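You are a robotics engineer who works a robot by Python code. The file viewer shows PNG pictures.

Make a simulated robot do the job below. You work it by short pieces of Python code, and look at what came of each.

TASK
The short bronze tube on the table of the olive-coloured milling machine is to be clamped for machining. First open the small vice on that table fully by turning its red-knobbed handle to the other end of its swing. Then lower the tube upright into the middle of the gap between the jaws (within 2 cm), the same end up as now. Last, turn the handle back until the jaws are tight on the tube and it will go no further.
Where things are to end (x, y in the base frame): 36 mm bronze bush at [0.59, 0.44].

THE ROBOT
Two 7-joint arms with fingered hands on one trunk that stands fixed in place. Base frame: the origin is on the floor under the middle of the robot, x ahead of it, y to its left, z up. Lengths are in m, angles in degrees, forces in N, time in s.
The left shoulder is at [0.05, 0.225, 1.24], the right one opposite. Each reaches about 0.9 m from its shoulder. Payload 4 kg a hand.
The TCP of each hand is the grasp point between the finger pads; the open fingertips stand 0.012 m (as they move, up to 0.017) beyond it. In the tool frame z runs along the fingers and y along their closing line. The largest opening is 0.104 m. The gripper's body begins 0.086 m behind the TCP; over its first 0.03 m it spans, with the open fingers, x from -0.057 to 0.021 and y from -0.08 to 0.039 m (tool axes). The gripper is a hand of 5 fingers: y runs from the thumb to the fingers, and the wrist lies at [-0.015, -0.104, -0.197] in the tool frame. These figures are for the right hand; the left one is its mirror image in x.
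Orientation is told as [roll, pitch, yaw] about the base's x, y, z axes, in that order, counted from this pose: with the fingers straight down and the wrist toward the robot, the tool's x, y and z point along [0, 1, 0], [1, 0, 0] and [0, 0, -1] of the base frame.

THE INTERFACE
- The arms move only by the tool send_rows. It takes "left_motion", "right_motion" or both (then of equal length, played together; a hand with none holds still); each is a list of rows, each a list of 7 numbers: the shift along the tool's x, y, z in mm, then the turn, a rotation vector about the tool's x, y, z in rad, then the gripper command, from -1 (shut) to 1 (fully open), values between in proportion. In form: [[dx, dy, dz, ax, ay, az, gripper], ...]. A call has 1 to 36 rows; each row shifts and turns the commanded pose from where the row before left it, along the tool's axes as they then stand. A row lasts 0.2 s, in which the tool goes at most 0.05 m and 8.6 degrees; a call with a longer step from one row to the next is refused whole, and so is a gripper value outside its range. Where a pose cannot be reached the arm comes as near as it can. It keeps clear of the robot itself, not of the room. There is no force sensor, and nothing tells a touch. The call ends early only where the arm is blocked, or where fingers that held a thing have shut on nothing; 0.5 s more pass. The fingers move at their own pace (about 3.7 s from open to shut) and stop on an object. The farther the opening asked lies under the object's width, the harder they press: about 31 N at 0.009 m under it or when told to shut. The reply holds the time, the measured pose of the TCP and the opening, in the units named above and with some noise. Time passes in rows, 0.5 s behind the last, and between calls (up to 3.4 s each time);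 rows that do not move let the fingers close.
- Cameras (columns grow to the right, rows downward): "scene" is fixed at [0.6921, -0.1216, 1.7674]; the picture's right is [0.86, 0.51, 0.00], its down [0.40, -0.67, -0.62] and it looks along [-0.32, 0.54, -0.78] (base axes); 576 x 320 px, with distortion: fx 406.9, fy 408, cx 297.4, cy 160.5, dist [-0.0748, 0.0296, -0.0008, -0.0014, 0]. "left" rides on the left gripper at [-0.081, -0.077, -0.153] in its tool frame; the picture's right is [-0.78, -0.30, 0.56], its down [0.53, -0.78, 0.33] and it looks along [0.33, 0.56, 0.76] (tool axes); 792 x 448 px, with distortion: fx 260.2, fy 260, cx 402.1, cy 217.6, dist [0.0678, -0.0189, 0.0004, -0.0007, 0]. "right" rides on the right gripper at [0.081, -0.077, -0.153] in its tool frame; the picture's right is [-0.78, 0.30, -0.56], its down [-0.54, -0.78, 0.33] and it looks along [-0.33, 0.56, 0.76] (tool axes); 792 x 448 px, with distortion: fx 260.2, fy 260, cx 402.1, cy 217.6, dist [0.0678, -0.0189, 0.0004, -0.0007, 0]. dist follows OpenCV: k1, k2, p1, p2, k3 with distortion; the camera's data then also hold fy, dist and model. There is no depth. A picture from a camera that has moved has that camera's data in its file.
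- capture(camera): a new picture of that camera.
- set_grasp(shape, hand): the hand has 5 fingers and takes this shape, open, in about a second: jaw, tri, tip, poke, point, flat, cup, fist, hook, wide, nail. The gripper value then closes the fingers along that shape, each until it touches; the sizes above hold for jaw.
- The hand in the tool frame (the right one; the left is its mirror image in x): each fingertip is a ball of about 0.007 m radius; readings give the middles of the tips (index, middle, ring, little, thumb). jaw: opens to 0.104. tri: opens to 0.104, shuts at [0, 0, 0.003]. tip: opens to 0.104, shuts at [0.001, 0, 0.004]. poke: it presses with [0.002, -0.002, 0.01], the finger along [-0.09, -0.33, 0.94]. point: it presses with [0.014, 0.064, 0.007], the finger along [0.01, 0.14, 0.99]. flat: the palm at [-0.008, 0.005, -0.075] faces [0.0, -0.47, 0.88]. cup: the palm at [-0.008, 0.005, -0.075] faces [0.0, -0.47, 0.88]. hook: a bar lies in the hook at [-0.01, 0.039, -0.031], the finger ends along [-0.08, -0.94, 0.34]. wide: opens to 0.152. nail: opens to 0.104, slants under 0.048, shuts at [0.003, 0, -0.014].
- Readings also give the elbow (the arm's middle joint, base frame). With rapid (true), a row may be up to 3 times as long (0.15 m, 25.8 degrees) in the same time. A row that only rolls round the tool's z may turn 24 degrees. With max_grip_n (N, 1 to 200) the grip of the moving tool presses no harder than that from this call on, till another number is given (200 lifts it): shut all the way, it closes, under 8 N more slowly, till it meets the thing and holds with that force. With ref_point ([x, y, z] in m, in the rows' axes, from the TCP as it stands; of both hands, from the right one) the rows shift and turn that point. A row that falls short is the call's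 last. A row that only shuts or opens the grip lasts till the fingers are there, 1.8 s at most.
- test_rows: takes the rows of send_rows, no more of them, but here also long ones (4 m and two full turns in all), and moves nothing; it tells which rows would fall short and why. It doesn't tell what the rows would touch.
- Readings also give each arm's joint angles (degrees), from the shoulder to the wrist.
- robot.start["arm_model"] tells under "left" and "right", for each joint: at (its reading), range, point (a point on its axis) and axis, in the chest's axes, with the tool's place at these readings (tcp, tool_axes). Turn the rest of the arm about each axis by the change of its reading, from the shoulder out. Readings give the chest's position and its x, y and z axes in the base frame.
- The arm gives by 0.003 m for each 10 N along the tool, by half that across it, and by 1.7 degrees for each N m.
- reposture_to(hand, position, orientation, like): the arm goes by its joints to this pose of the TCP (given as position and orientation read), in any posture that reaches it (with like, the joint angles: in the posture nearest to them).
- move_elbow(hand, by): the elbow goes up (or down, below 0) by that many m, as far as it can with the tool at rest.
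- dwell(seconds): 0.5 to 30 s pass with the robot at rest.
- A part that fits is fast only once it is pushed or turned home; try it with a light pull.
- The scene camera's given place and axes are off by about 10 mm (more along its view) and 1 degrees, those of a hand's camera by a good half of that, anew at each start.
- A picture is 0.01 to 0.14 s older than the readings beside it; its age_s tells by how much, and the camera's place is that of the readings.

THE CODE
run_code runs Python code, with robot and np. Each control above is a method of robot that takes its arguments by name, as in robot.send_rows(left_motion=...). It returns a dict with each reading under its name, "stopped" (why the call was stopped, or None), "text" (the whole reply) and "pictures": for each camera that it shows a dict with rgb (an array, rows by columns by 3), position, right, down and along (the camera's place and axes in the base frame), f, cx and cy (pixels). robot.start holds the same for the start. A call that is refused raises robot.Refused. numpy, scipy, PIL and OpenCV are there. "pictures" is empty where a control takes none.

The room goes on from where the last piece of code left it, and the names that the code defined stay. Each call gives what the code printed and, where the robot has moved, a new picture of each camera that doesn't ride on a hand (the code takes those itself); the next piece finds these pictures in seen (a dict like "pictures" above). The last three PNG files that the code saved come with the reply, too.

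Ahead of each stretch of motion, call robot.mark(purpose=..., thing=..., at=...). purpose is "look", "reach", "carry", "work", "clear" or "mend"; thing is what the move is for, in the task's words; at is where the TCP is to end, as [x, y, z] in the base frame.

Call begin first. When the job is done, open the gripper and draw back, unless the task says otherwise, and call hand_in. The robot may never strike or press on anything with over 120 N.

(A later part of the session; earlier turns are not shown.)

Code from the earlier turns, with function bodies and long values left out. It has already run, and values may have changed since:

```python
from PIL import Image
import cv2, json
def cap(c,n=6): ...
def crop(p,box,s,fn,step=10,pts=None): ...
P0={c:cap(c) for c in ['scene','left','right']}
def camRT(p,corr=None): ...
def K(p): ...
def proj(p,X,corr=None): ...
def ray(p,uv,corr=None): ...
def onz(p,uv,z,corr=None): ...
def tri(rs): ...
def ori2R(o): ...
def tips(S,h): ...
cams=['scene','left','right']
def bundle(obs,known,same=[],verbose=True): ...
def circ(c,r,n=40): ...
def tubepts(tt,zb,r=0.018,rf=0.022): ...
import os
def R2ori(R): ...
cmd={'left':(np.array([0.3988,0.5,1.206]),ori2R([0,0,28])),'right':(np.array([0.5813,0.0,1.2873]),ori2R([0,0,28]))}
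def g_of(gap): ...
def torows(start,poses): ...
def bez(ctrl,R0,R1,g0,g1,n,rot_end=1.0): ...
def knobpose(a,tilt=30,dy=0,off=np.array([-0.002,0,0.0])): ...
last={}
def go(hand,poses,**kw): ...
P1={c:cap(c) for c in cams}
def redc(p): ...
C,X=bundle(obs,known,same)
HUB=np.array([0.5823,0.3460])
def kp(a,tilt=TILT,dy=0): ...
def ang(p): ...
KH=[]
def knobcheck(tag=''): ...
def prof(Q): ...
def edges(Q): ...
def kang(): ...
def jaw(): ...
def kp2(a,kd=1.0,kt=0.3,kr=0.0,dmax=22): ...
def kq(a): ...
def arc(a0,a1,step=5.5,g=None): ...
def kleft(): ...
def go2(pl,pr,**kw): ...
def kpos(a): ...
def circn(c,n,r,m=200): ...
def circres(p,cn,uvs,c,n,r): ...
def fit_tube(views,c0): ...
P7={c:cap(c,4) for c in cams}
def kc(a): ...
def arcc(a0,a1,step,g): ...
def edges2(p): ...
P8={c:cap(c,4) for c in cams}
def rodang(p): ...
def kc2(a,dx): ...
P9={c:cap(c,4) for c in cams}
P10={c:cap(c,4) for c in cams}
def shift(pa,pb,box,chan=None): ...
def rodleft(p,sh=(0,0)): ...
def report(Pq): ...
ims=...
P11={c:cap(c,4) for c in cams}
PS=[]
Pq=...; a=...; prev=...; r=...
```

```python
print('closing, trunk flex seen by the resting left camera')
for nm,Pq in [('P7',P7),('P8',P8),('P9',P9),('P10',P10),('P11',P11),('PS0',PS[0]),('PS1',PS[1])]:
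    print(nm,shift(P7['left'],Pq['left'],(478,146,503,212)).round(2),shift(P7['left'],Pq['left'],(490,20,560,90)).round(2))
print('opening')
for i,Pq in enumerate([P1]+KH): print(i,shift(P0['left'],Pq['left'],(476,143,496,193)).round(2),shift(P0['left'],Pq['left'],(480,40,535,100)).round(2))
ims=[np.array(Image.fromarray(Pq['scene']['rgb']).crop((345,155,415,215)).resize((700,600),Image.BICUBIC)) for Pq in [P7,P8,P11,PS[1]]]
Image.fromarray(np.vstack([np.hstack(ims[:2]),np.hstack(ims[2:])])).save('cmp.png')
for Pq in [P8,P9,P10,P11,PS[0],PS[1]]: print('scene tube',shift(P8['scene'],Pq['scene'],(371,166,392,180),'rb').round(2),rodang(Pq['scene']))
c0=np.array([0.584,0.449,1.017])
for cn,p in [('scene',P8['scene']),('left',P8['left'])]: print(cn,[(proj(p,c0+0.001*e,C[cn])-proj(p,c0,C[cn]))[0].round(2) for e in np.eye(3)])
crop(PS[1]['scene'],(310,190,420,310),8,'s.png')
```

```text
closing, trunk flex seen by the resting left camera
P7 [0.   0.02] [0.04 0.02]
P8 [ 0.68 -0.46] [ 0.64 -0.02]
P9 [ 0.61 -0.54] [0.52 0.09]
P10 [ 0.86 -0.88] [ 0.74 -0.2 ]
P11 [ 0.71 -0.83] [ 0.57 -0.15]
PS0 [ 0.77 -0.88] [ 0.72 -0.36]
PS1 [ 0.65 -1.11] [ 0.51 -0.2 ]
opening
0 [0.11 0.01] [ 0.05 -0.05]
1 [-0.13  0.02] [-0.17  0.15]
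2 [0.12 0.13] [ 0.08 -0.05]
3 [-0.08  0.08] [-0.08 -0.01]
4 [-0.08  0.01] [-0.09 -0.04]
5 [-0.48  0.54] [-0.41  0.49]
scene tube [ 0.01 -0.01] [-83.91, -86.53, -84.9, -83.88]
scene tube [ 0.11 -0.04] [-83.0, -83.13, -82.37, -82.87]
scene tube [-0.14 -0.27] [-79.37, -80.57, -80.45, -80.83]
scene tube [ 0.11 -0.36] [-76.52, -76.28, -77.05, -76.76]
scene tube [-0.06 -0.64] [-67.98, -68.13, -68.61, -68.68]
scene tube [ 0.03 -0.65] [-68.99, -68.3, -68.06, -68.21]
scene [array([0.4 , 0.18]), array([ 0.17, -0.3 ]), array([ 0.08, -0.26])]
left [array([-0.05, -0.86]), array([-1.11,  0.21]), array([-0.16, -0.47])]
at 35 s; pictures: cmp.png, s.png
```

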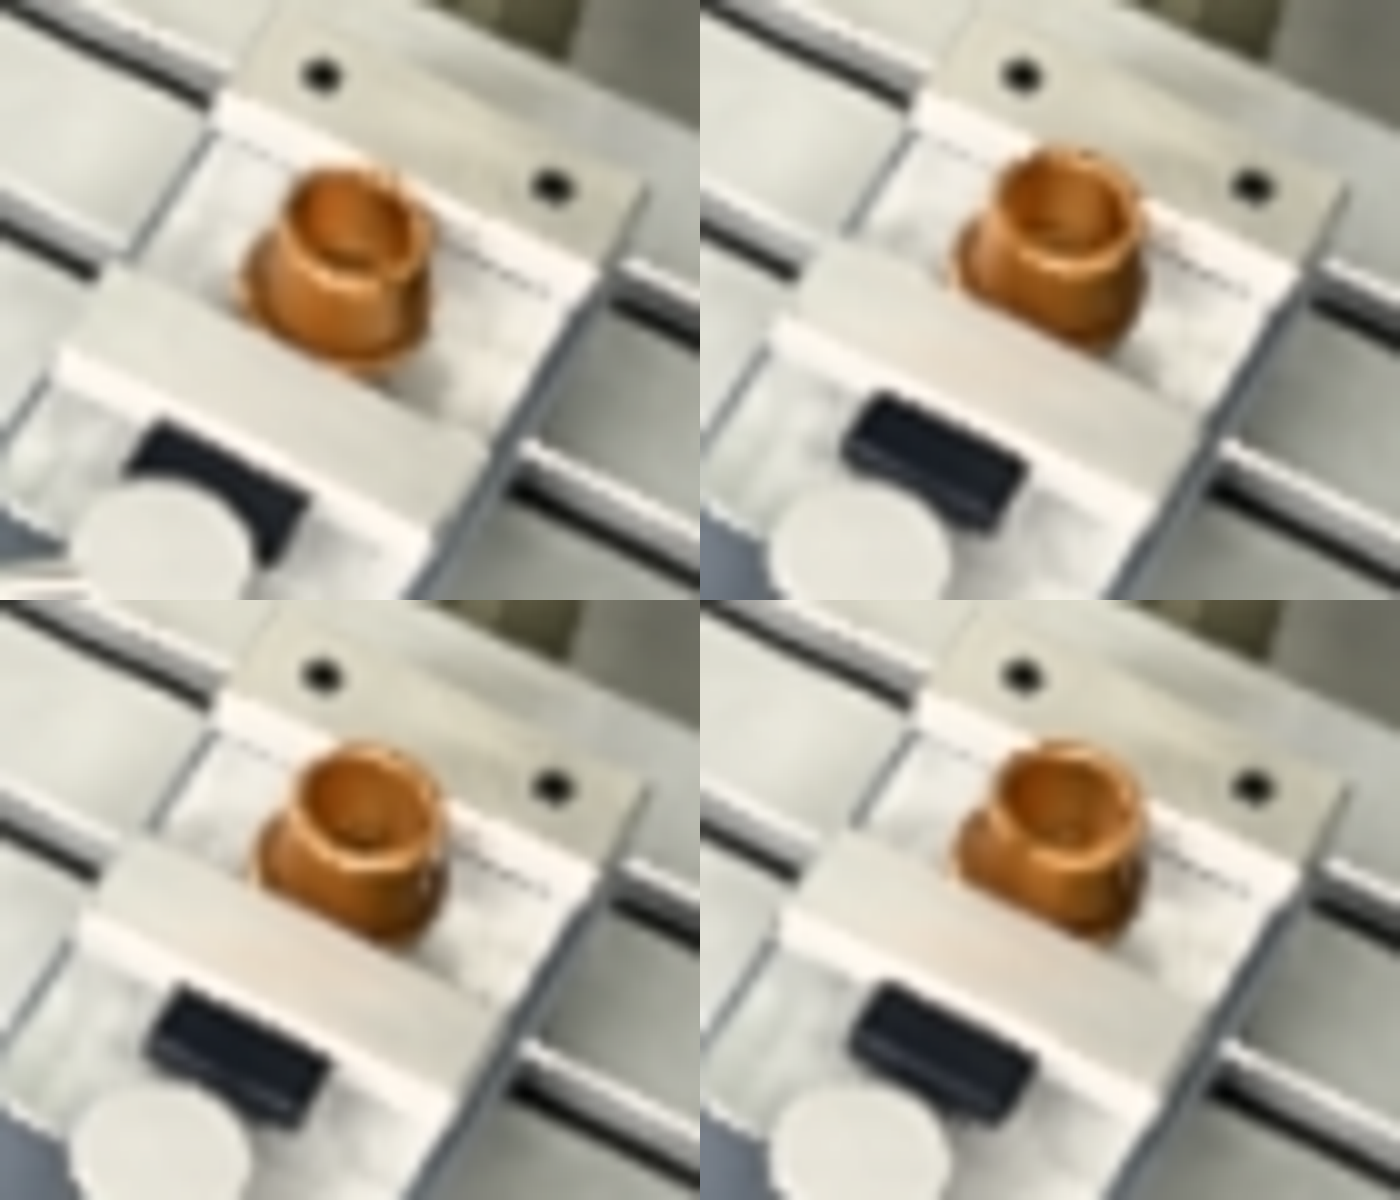

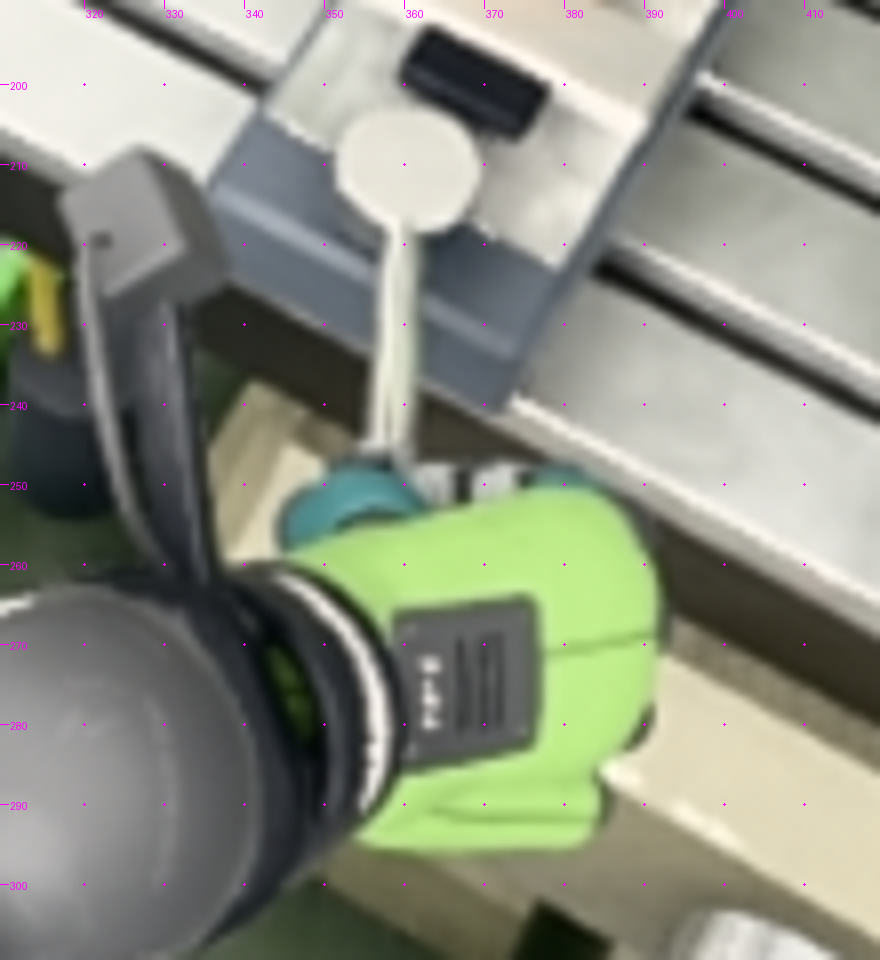

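```python
gp=proj(P8['scene'],np.array([np.r_[HUB+s*np.array([np.cos(np.radians(x)),np.sin(np.radians(x))]),1.0207-0.17*(0.121-s)] for x in [-80,-70,-60] for s in np.linspace(0.03,0.121,8)]),C['scene'])
ims=[]
for Pq in [P11,PS[0],PS[1],P0]:
    crop(Pq['scene'],(340,190,380,265),11,'tmp.png',pts=gp); ims.append(np.array(Image.open('tmp.png')))
os.remove('tmp.png')
Image.fromarray(np.hstack(ims)).save('cmp.png')
ims=[np.array(Image.fromarray(Pq['left']['rgb']).crop((690,20,792,160)).resize((510,700),Image.BICUBIC)) for Pq in [P11,PS[0],PS[1]]]
Image.fromarray(np.hstack(ims)).save('cmp2.png')
```

```text
at 35 s; pictures: cmp.png, cmp2.png
```

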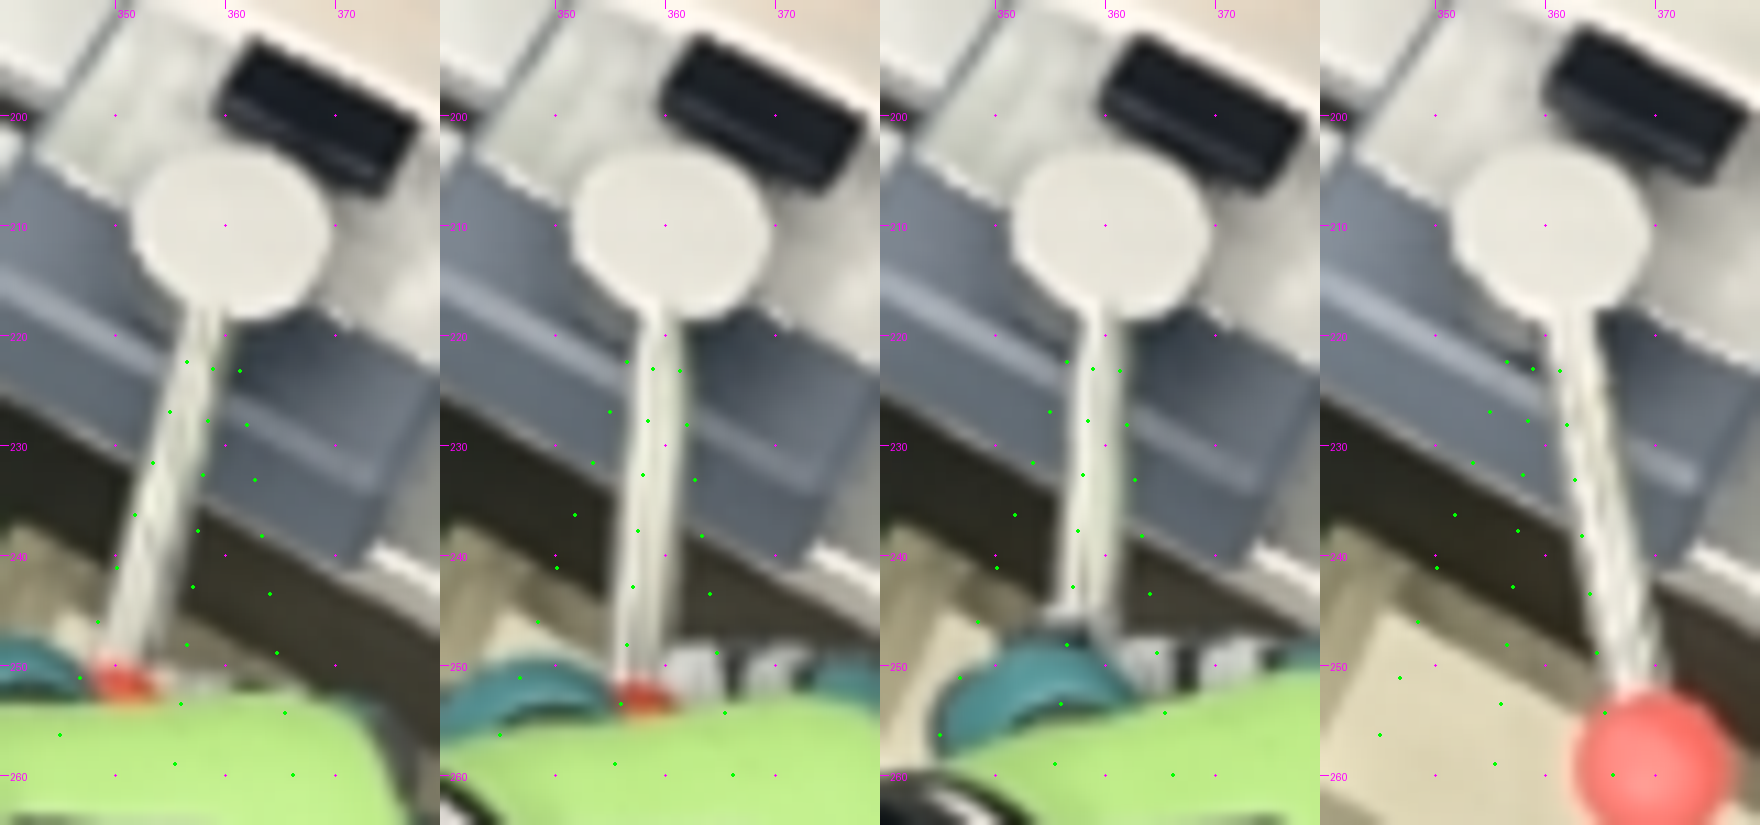

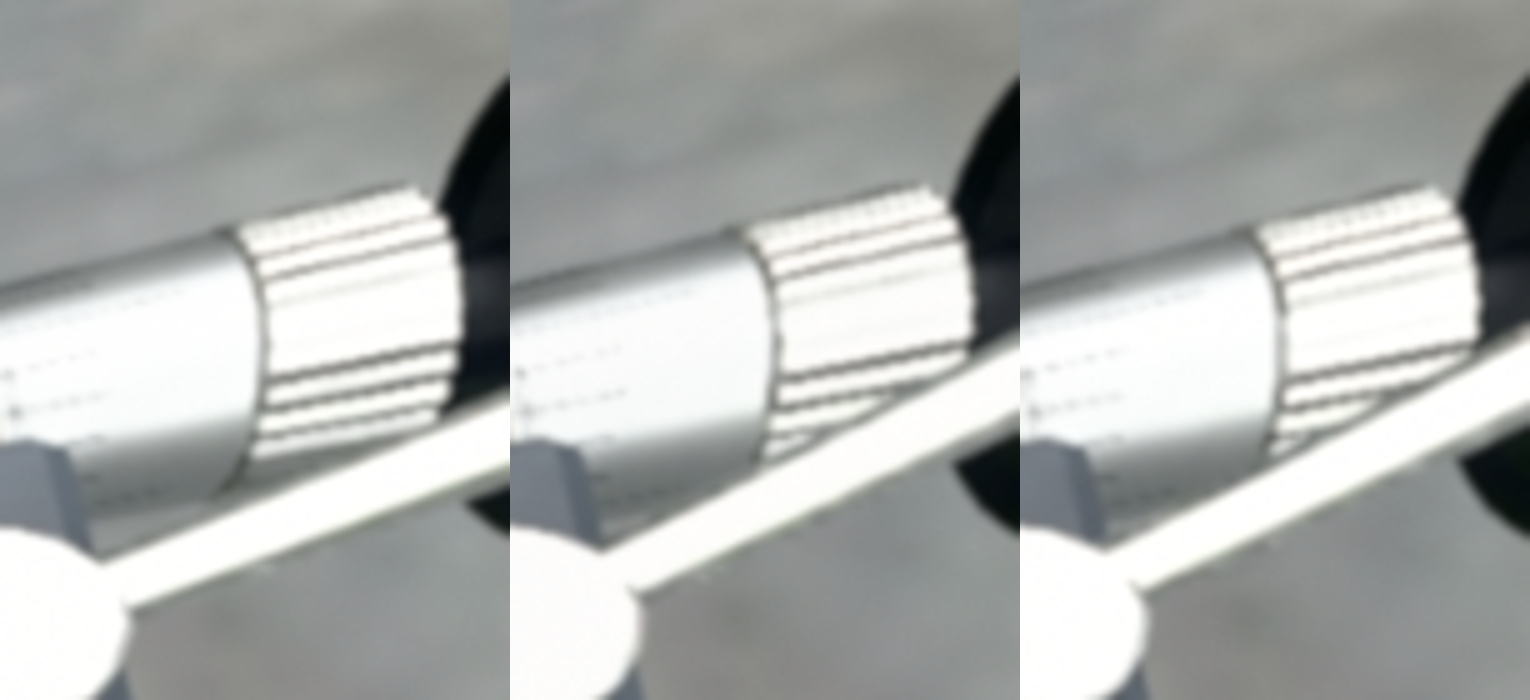

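```python
pr_,Rr2=kc2(-66,0.004)
robot.mark(purpose='clear',thing='red-knobbed handle of the vice',at=pr_.tolist())
r=go('right',[(pr_,Rr2,g_of(0.06)),(pr_,Rr2,g_of(0.06)),(pr_,Rr2,g_of(0.064))])
P12={c:cap(c,4) for c in cams}
print(kang(),rodang(P12['scene']),r['chest axes'][0]); report(P12)
crop(P12['left'],(470,110,670,240),7,'l.png',step=10)
crop(P12['right'],(60,120,480,380),4,'r.png',step=20)
```

```text
stopped None t 36.4 pos [0.6291 0.2385 1.0251] err mm [-0.9 -0.5  0.4] tool [ 0.2 -1.  -0.4] rot [-0.  -0.3  0. ] gap 0.0636
 tips [[0.0065, 0.0393, 0.0037], [-0.0107, 0.0387, 0.0033], [-0.0276, 0.0391, -0.0005], [-0.0417, 0.0419, -0.0119], [-0.0002, -0.0403, 0.0028]] joints [83.0, -2.9, -89.1, 55.4, 86.8, -38.2, 44.6] elbow [0.3936, -0.1868, 1.1971]
(np.float64(-71.10821097594733), array([397.1919, 287.3854])) [-71.3, -71.28, -71.01, -71.13] [1.0, 0.0, 0.0]
fixed [-0.08  0.2 ] tube [-1.17  0.99] jaw [-3.03  0.56] rod -78.41
at 36 s; pictures: scene, l.png, r.png
```

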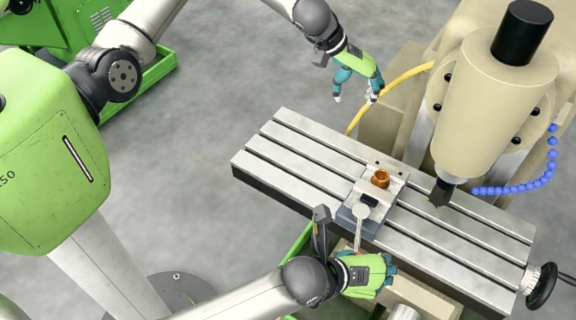

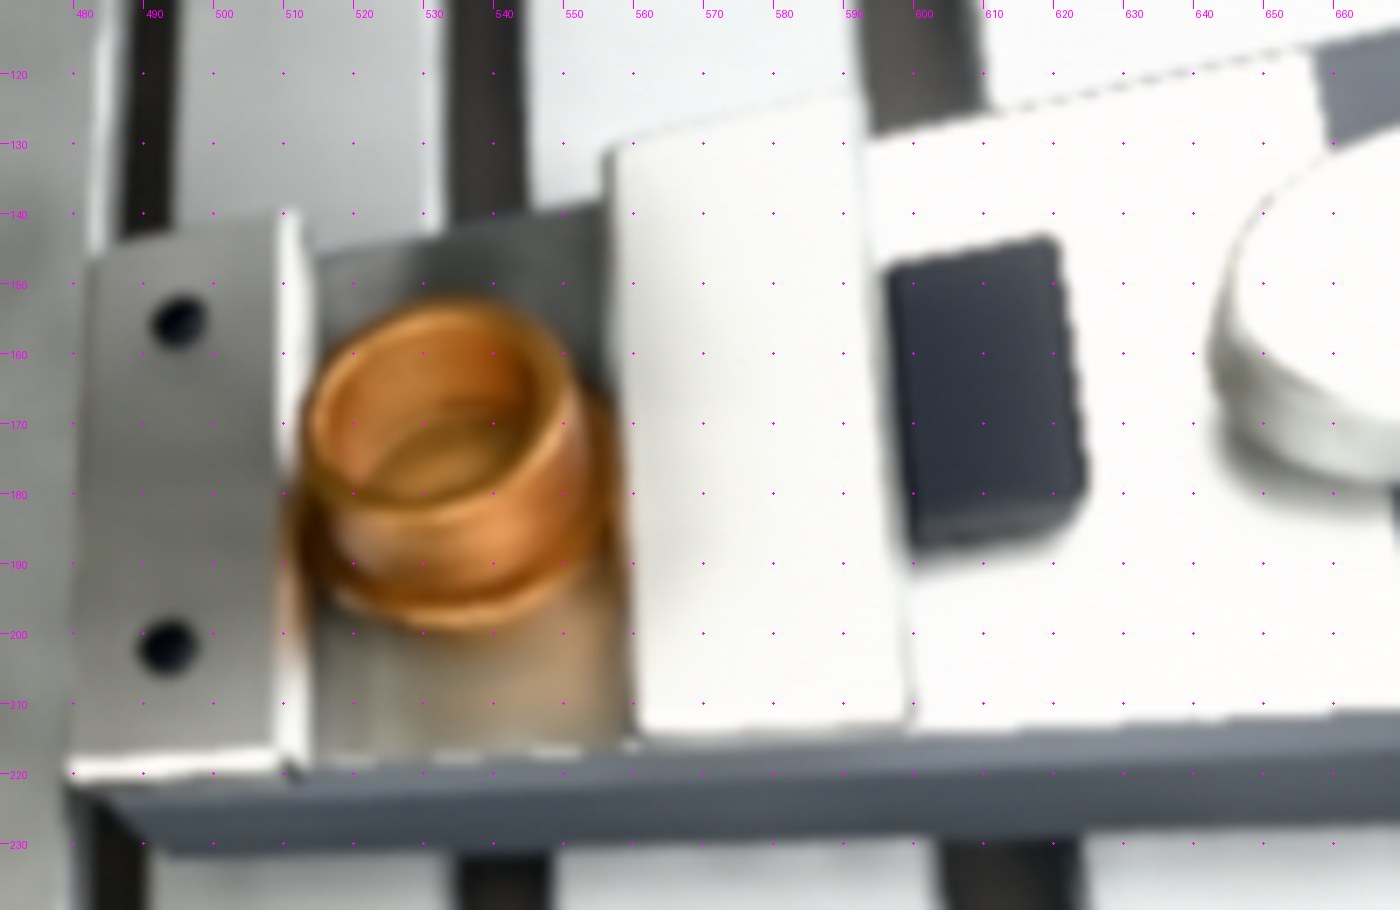

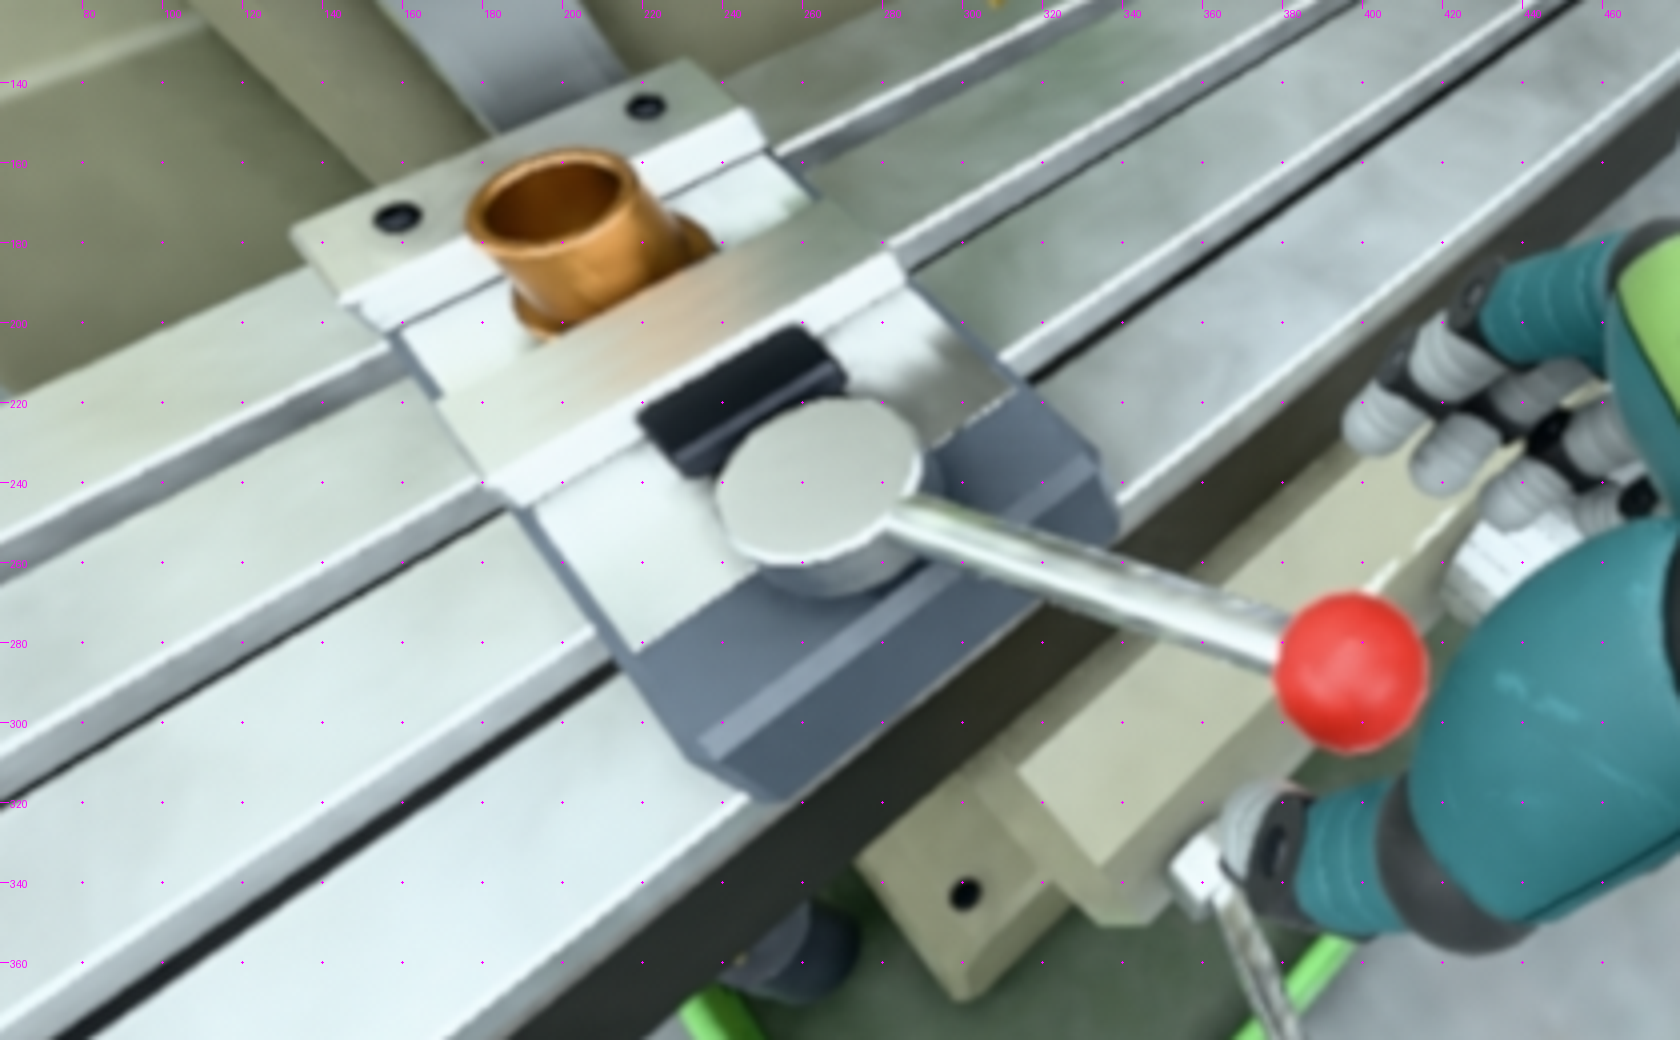

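```python
P13={c:cap(c,4) for c in cams}
print(kang(),rodang(P13['scene'])); report(P13)
r=robot.dwell(seconds=2.0)
P14={c:cap(c,4) for c in cams}
print(r['clock'],kang(),rodang(P14['scene'])); report(P14)
```

```text
(np.float64(-71.11103040895347), array([397.2178, 287.4051])) [-71.28, -71.29, -71.0, -71.13]
fixed [-0.08  0.21] tube [-1.16  0.99] jaw [-3.03  0.55] rod -78.41
38.4 (np.float64(-71.06728963978452), array([397.3025, 287.3671])) [-71.27, -71.27, -71.01, -71.13]
fixed [-0.09  0.16] tube [-1.18  1.02] jaw [-3.01  0.6 ] rod -78.42
at 38 s; pictures: scene
```

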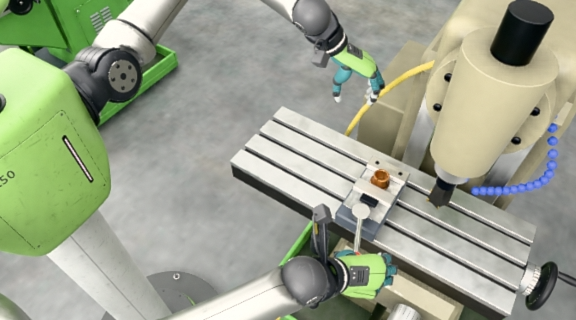

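```python
robot.mark(purpose='mend',thing='red-knobbed handle of the vice (regrip after the thumb slid, tighten)',at=kc2(-62,-0.008)[0].tolist())
def kc3(a,dx,dz=0.002):
    p,R=kc2(a,dx); return p+R[:,2]*dz,R
def status():
    Pq={c:cap(c,4) for c in cams}; ra=np.mean(rodang(Pq['scene'])); rr=last['right']
    k=kpos(ra); k[2]=1.0207
    print('handle',round(ra,2),'ball in tool',(ori2R(rr['right_orientation']).T@(k-rr['right_position'])*1000).round(1),'chest',rr['chest axes'][0]); report(Pq)
    crop(Pq['left'],(470,110,670,240),7,'l.png',step=10); crop(Pq['right'],(60,120,480,380),4,'r.png',step=20)
    return Pq
GS=g_of(0.012)
poses=[(*kc3(-70.5,-0.003),g_of(0.05)),(*kc3(-70.5,-0.003),GS),(*kc3(-68,-0.005),GS),(*kc3(-65,-0.007),GS),(*kc3(-62,-0.009),GS)]
t=robot.test_rows(right_motion=torows(cmd['right'],poses+[(*kc3(x,-0.01),GS) for x in [-58,-54,-50,-46]]))['text']; print(t)
r=go('right',poses); a=-62
P15=status()
```

```text
right hand would fall short: row 8, 9 (row 8: joint 2 at its end (1 is at the shoulder); short by 0.006 m and 3.0 degrees; no clear posture reaches the last pose from here; it does with the tool turned by [17.0, -18.0, -17.0] degrees about the base axes)
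right fingertips at the last pose, as now bent (base frame): [[0.693, 0.287, 1.015], [0.703, 0.277, 1.006], [0.714, 0.266, 0.999], [0.729, 0.255, 1.001], [0.64, 0.228, 1.013]]
stopped None t 40.8 pos [0.6356 0.2377 1.016 ] err mm [-6.2  3.6  0.4] tool [ 5.2 -3.8  3.1] rot [ 0.6  0.1 -0.3] gap 0.0165
 tips [[0.0066, 0.0087, 0.003], [-0.0116, 0.0113, 0.002], [-0.0279, 0.0088, 0.0002], [-0.0417, 0.0114, -0.0123], [0.0037, -0.0268, 0.0042]] joints [80.6, -4.8, -85.6, 48.8, 94.4, -40.5, 29.9] elbow [0.3925, -0.1743, 1.1857]
handle -68.46 ball in tool [ 2.9 -9.9 -3.6] chest [1.0, 0.0, 0.0012]
fixed [-0.3  -0.06] tube [-1.61  1.18] jaw [-4.34  0.7 ] rod -74.91
at 41 s; pictures: scene, l.png, r.png
```

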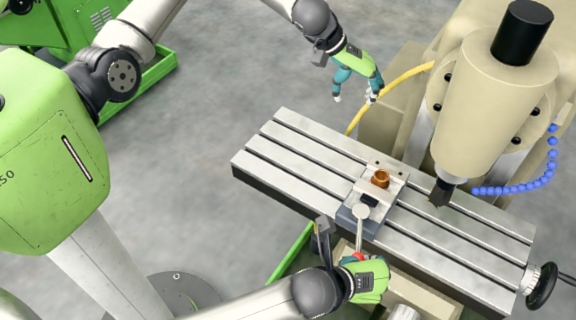

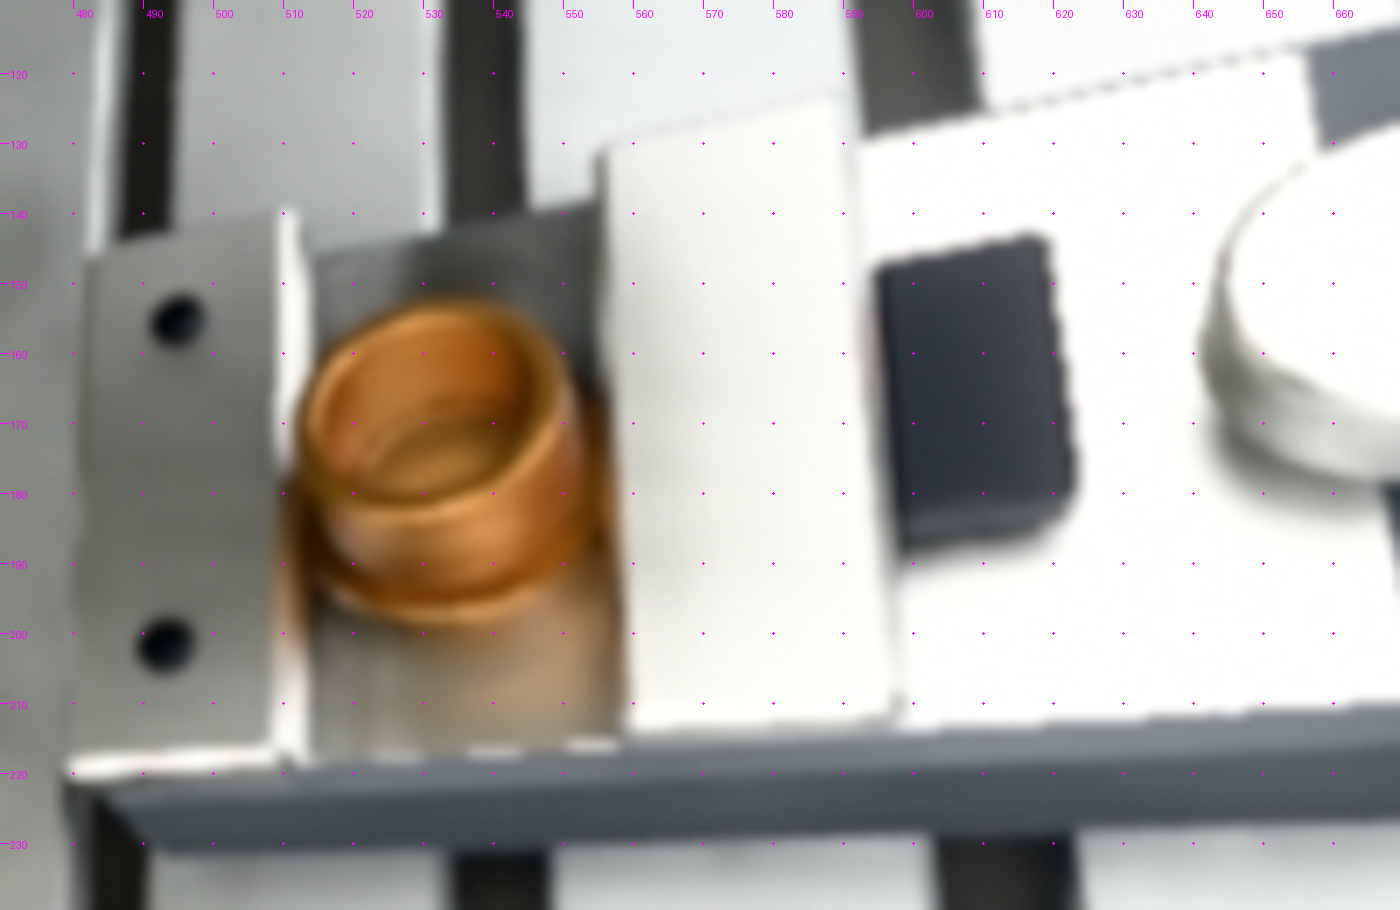

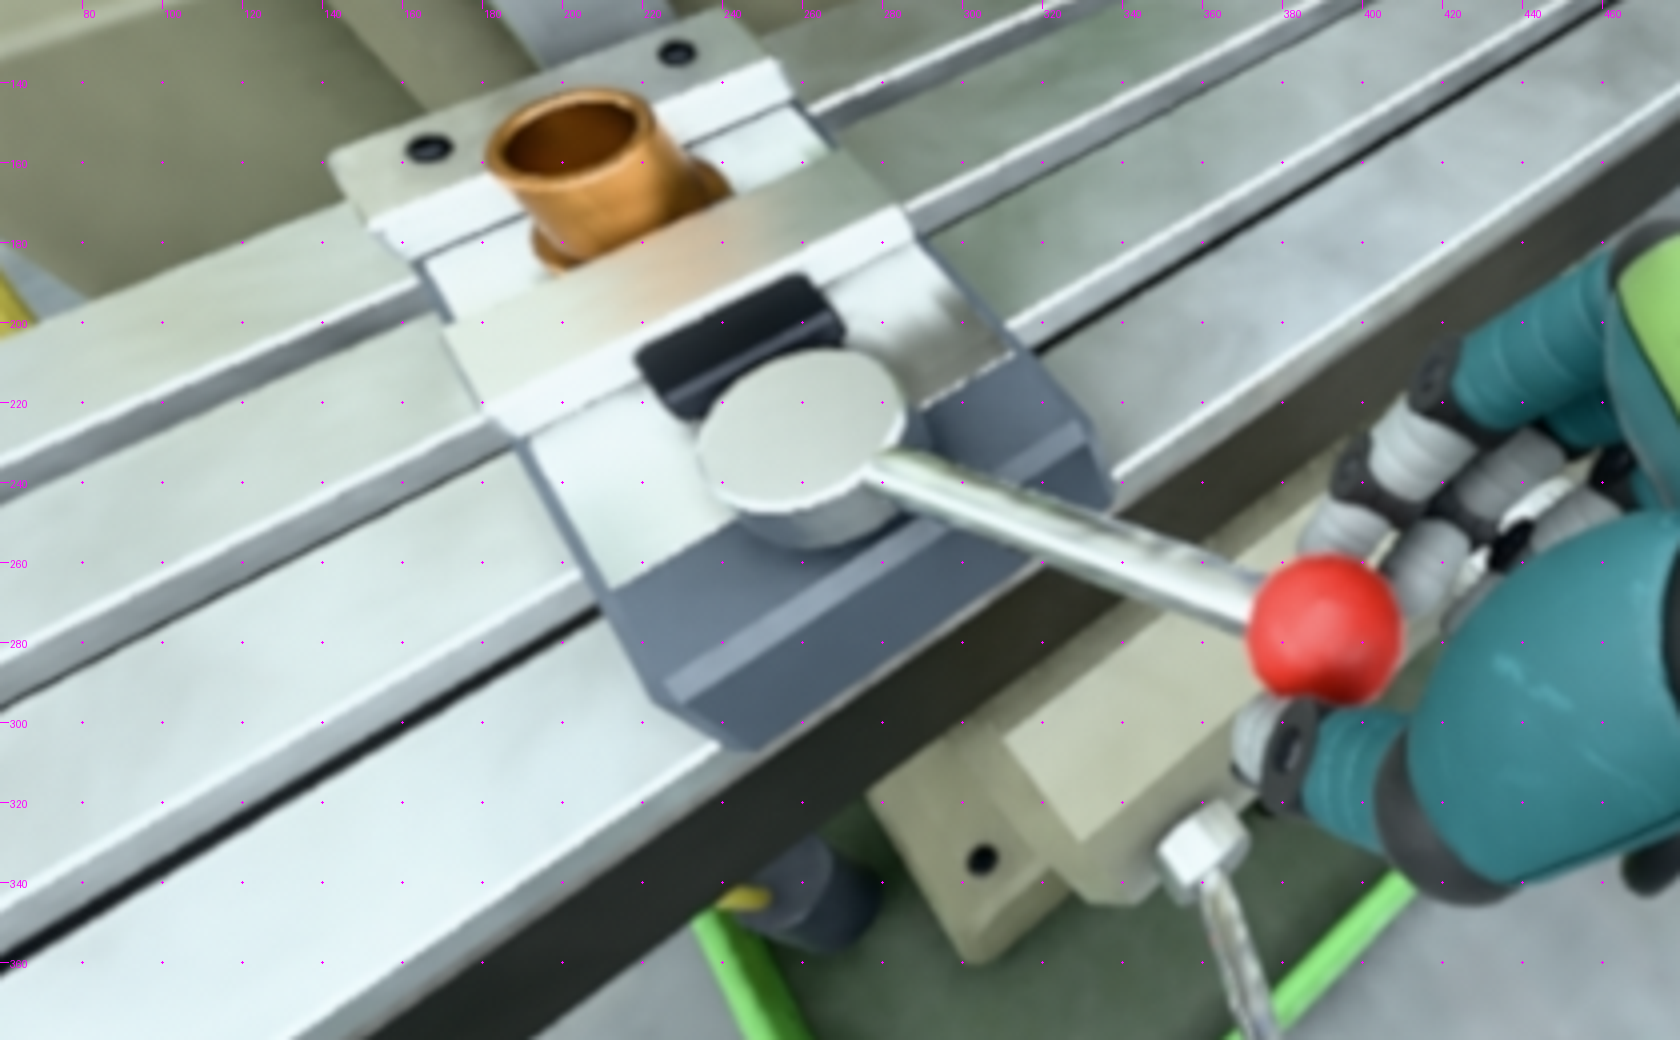

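```python
robot.mark(purpose='work',thing='red-knobbed handle of the vice (press it tight)',at=kc3(-58,-0.010)[0].tolist())
r=go('right',[(*kc3(-60,-0.0095),-1),(*kc3(-58,-0.010),-1)]); a=-58
P16=status()
```

```text
stopped None t 41.6 pos [0.6378 0.2397 1.0137] err mm [-12.1   1.8  -1.3] tool [ 5.8 -9.3  5.6] rot [ 0.9 -0.  -0.4] gap 0.0136
 tips [[0.0051, 0.0068, 0.0018], [-0.0116, 0.0039, -0.0013], [-0.0279, 0.0088, 0.0002], [-0.0417, 0.0114, -0.0123], [0.0029, -0.028, 0.0051]] joints [79.4, -8.5, -81.2, 40.3, 99.3, -44.8, 17.2] elbow [0.3871, -0.1552, 1.1774]
handle -67.31 ball in tool [  4.  -10.4  -5.6] chest [1.0, -0.0001, 0.002]
fixed [-0.48 -0.37] tube [-1.98  1.28] jaw [-5.26  0.8 ] rod -69.89
at 42 s; pictures: scene, l.png, r.png
```

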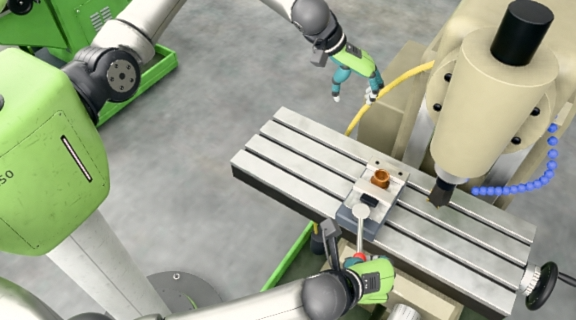

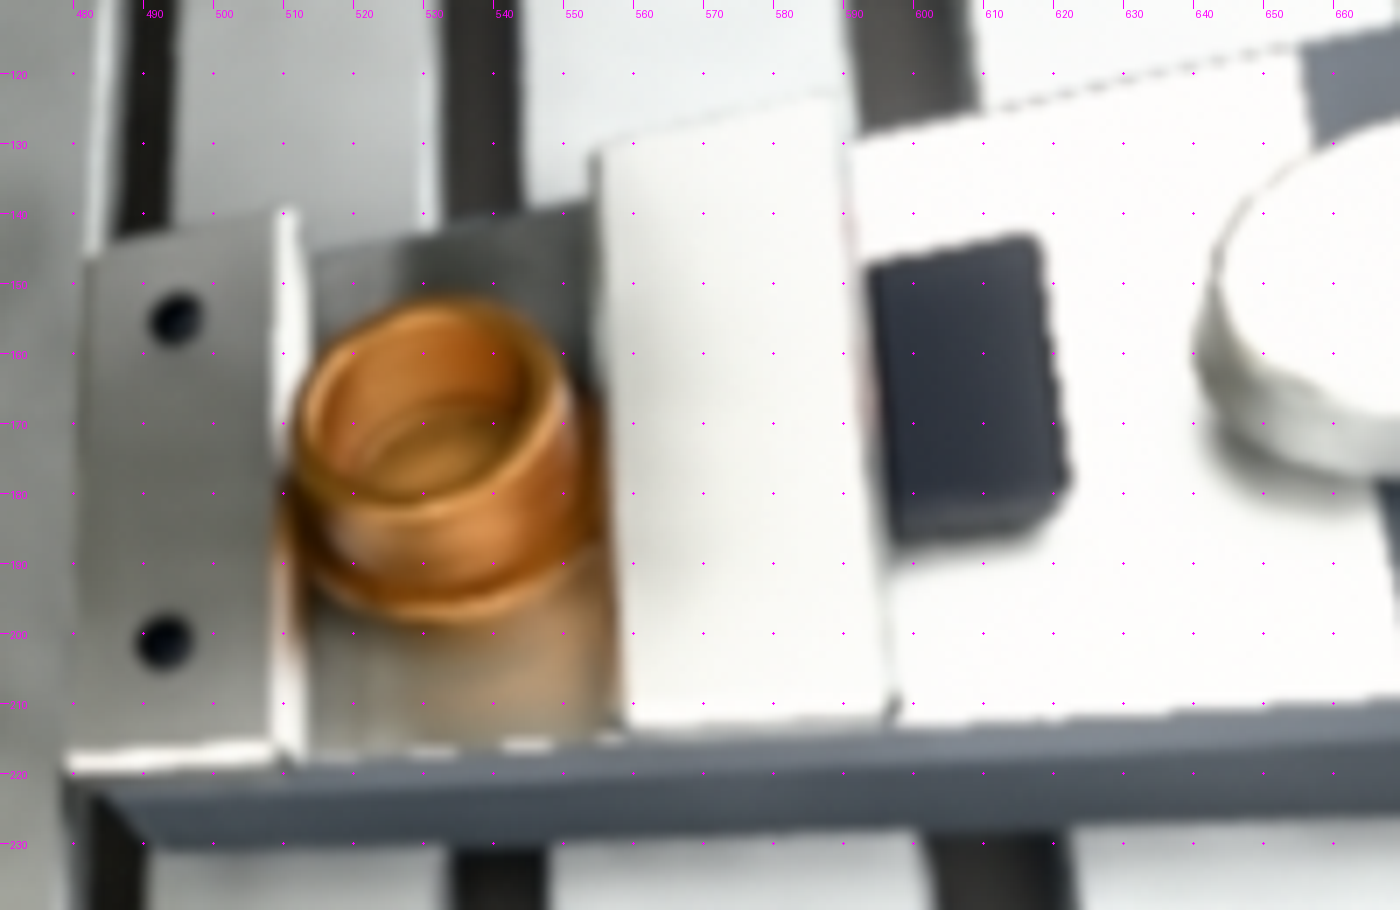

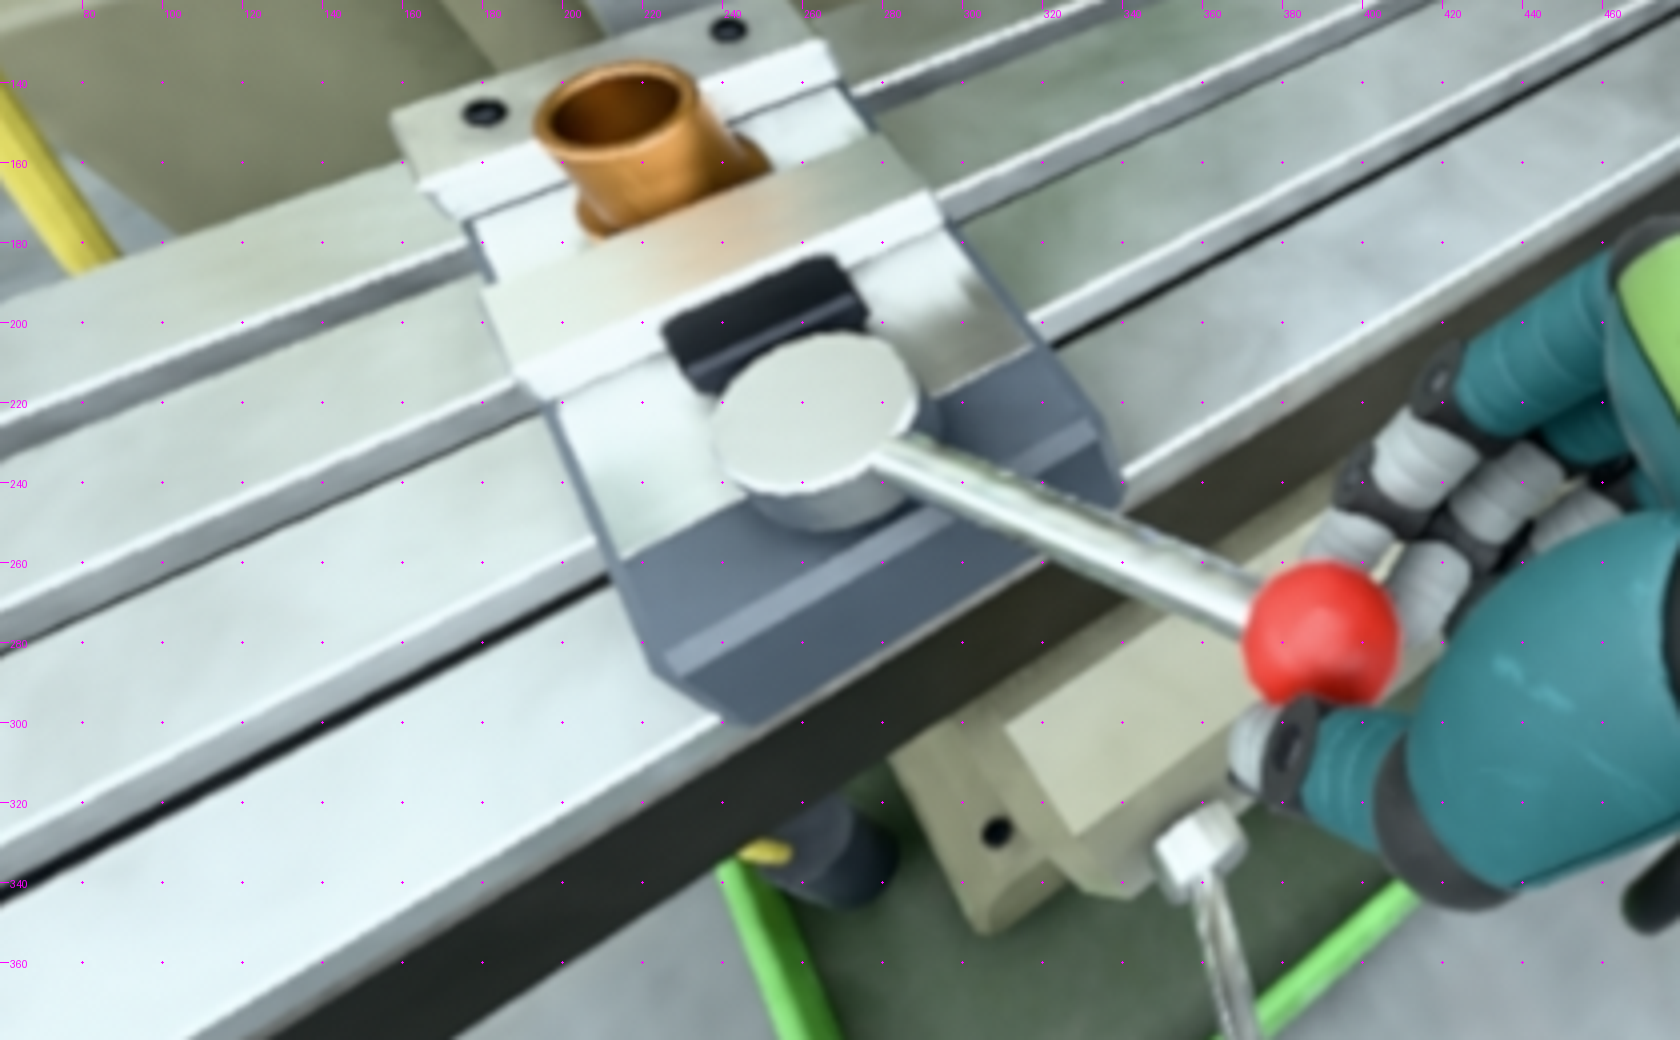

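```python
p0_,R0_=cmd['right']; p1_,R1_=kc3(-65,-0.004)
end=np.array([0.60,0.10,1.16]); Rend=ori2R([25,0,25])
poses=[(p0_,R0_,g_of(0.046)),(*kc3(-61.5,-0.007),g_of(0.056)),(p1_,R1_,g_of(0.066))]+bez([p1_,p1_-R1_[:,2]*0.09,end],R1_,Rend,g_of(0.07),1,8)
t=robot.test_rows(right_motion=torows(cmd['right'],poses))['text']; print(t); assert 'every row' in t
robot.mark(purpose='clear',thing='red-knobbed handle of the vice',at=end.tolist())
r=go('right',poses)
P17={c:cap(c,6) for c in cams}
print(rodang(P17['scene'])); report(P17)
ks=onz(P17['scene'],redc(P17['scene'])[0],1.0207,C['scene']); print('knob',ks,ang(ks))
crop(P17['left'],(470,110,670,240),7,'l.png',step=10)
crop(P17['scene'],(325,135,455,275),8,'s.png')
Image.fromarray(P17['right']['rgb']).resize((1584,896),Image.LANCZOS).save('r.png')
```

```text
every row is in reach
right fingertips at the last pose, as now bent (base frame): [[0.603, 0.108, 1.161], [0.607, 0.093, 1.157], [0.618, 0.081, 1.148], [0.628, 0.066, 1.153], [0.572, 0.093, 1.158]]
stopped None t 45.3 pos [0.5987 0.1013 1.1599] err mm [-1.3  1.3 -0.1] tool [ 1.5 -0.6  0.8] rot [ 0.   0.1 -0.1] gap 0.1019
 tips [[0.0059, 0.059, 0.0022], [-0.0106, 0.0583, 0.004], [-0.0284, 0.0591, 0.0014], [-0.0425, 0.0534, -0.0184], [-0.0002, -0.0603, 0.0023]] joints [100.5, 18.5, -90.0, 81.7, 91.4, -51.8, 49.5] elbow [0.3842, -0.3185, 1.3025]
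[-70.43, -71.02, -71.43, -71.06]
fixed [-0.21  0.28] tube [-1.11  1.05] jaw [-2.96  0.56] rod -74.96
knob [0.6218 0.2328 1.0207] -70.76626420937808
at 45 s; pictures: scene, l.png, s.png, r.png
```

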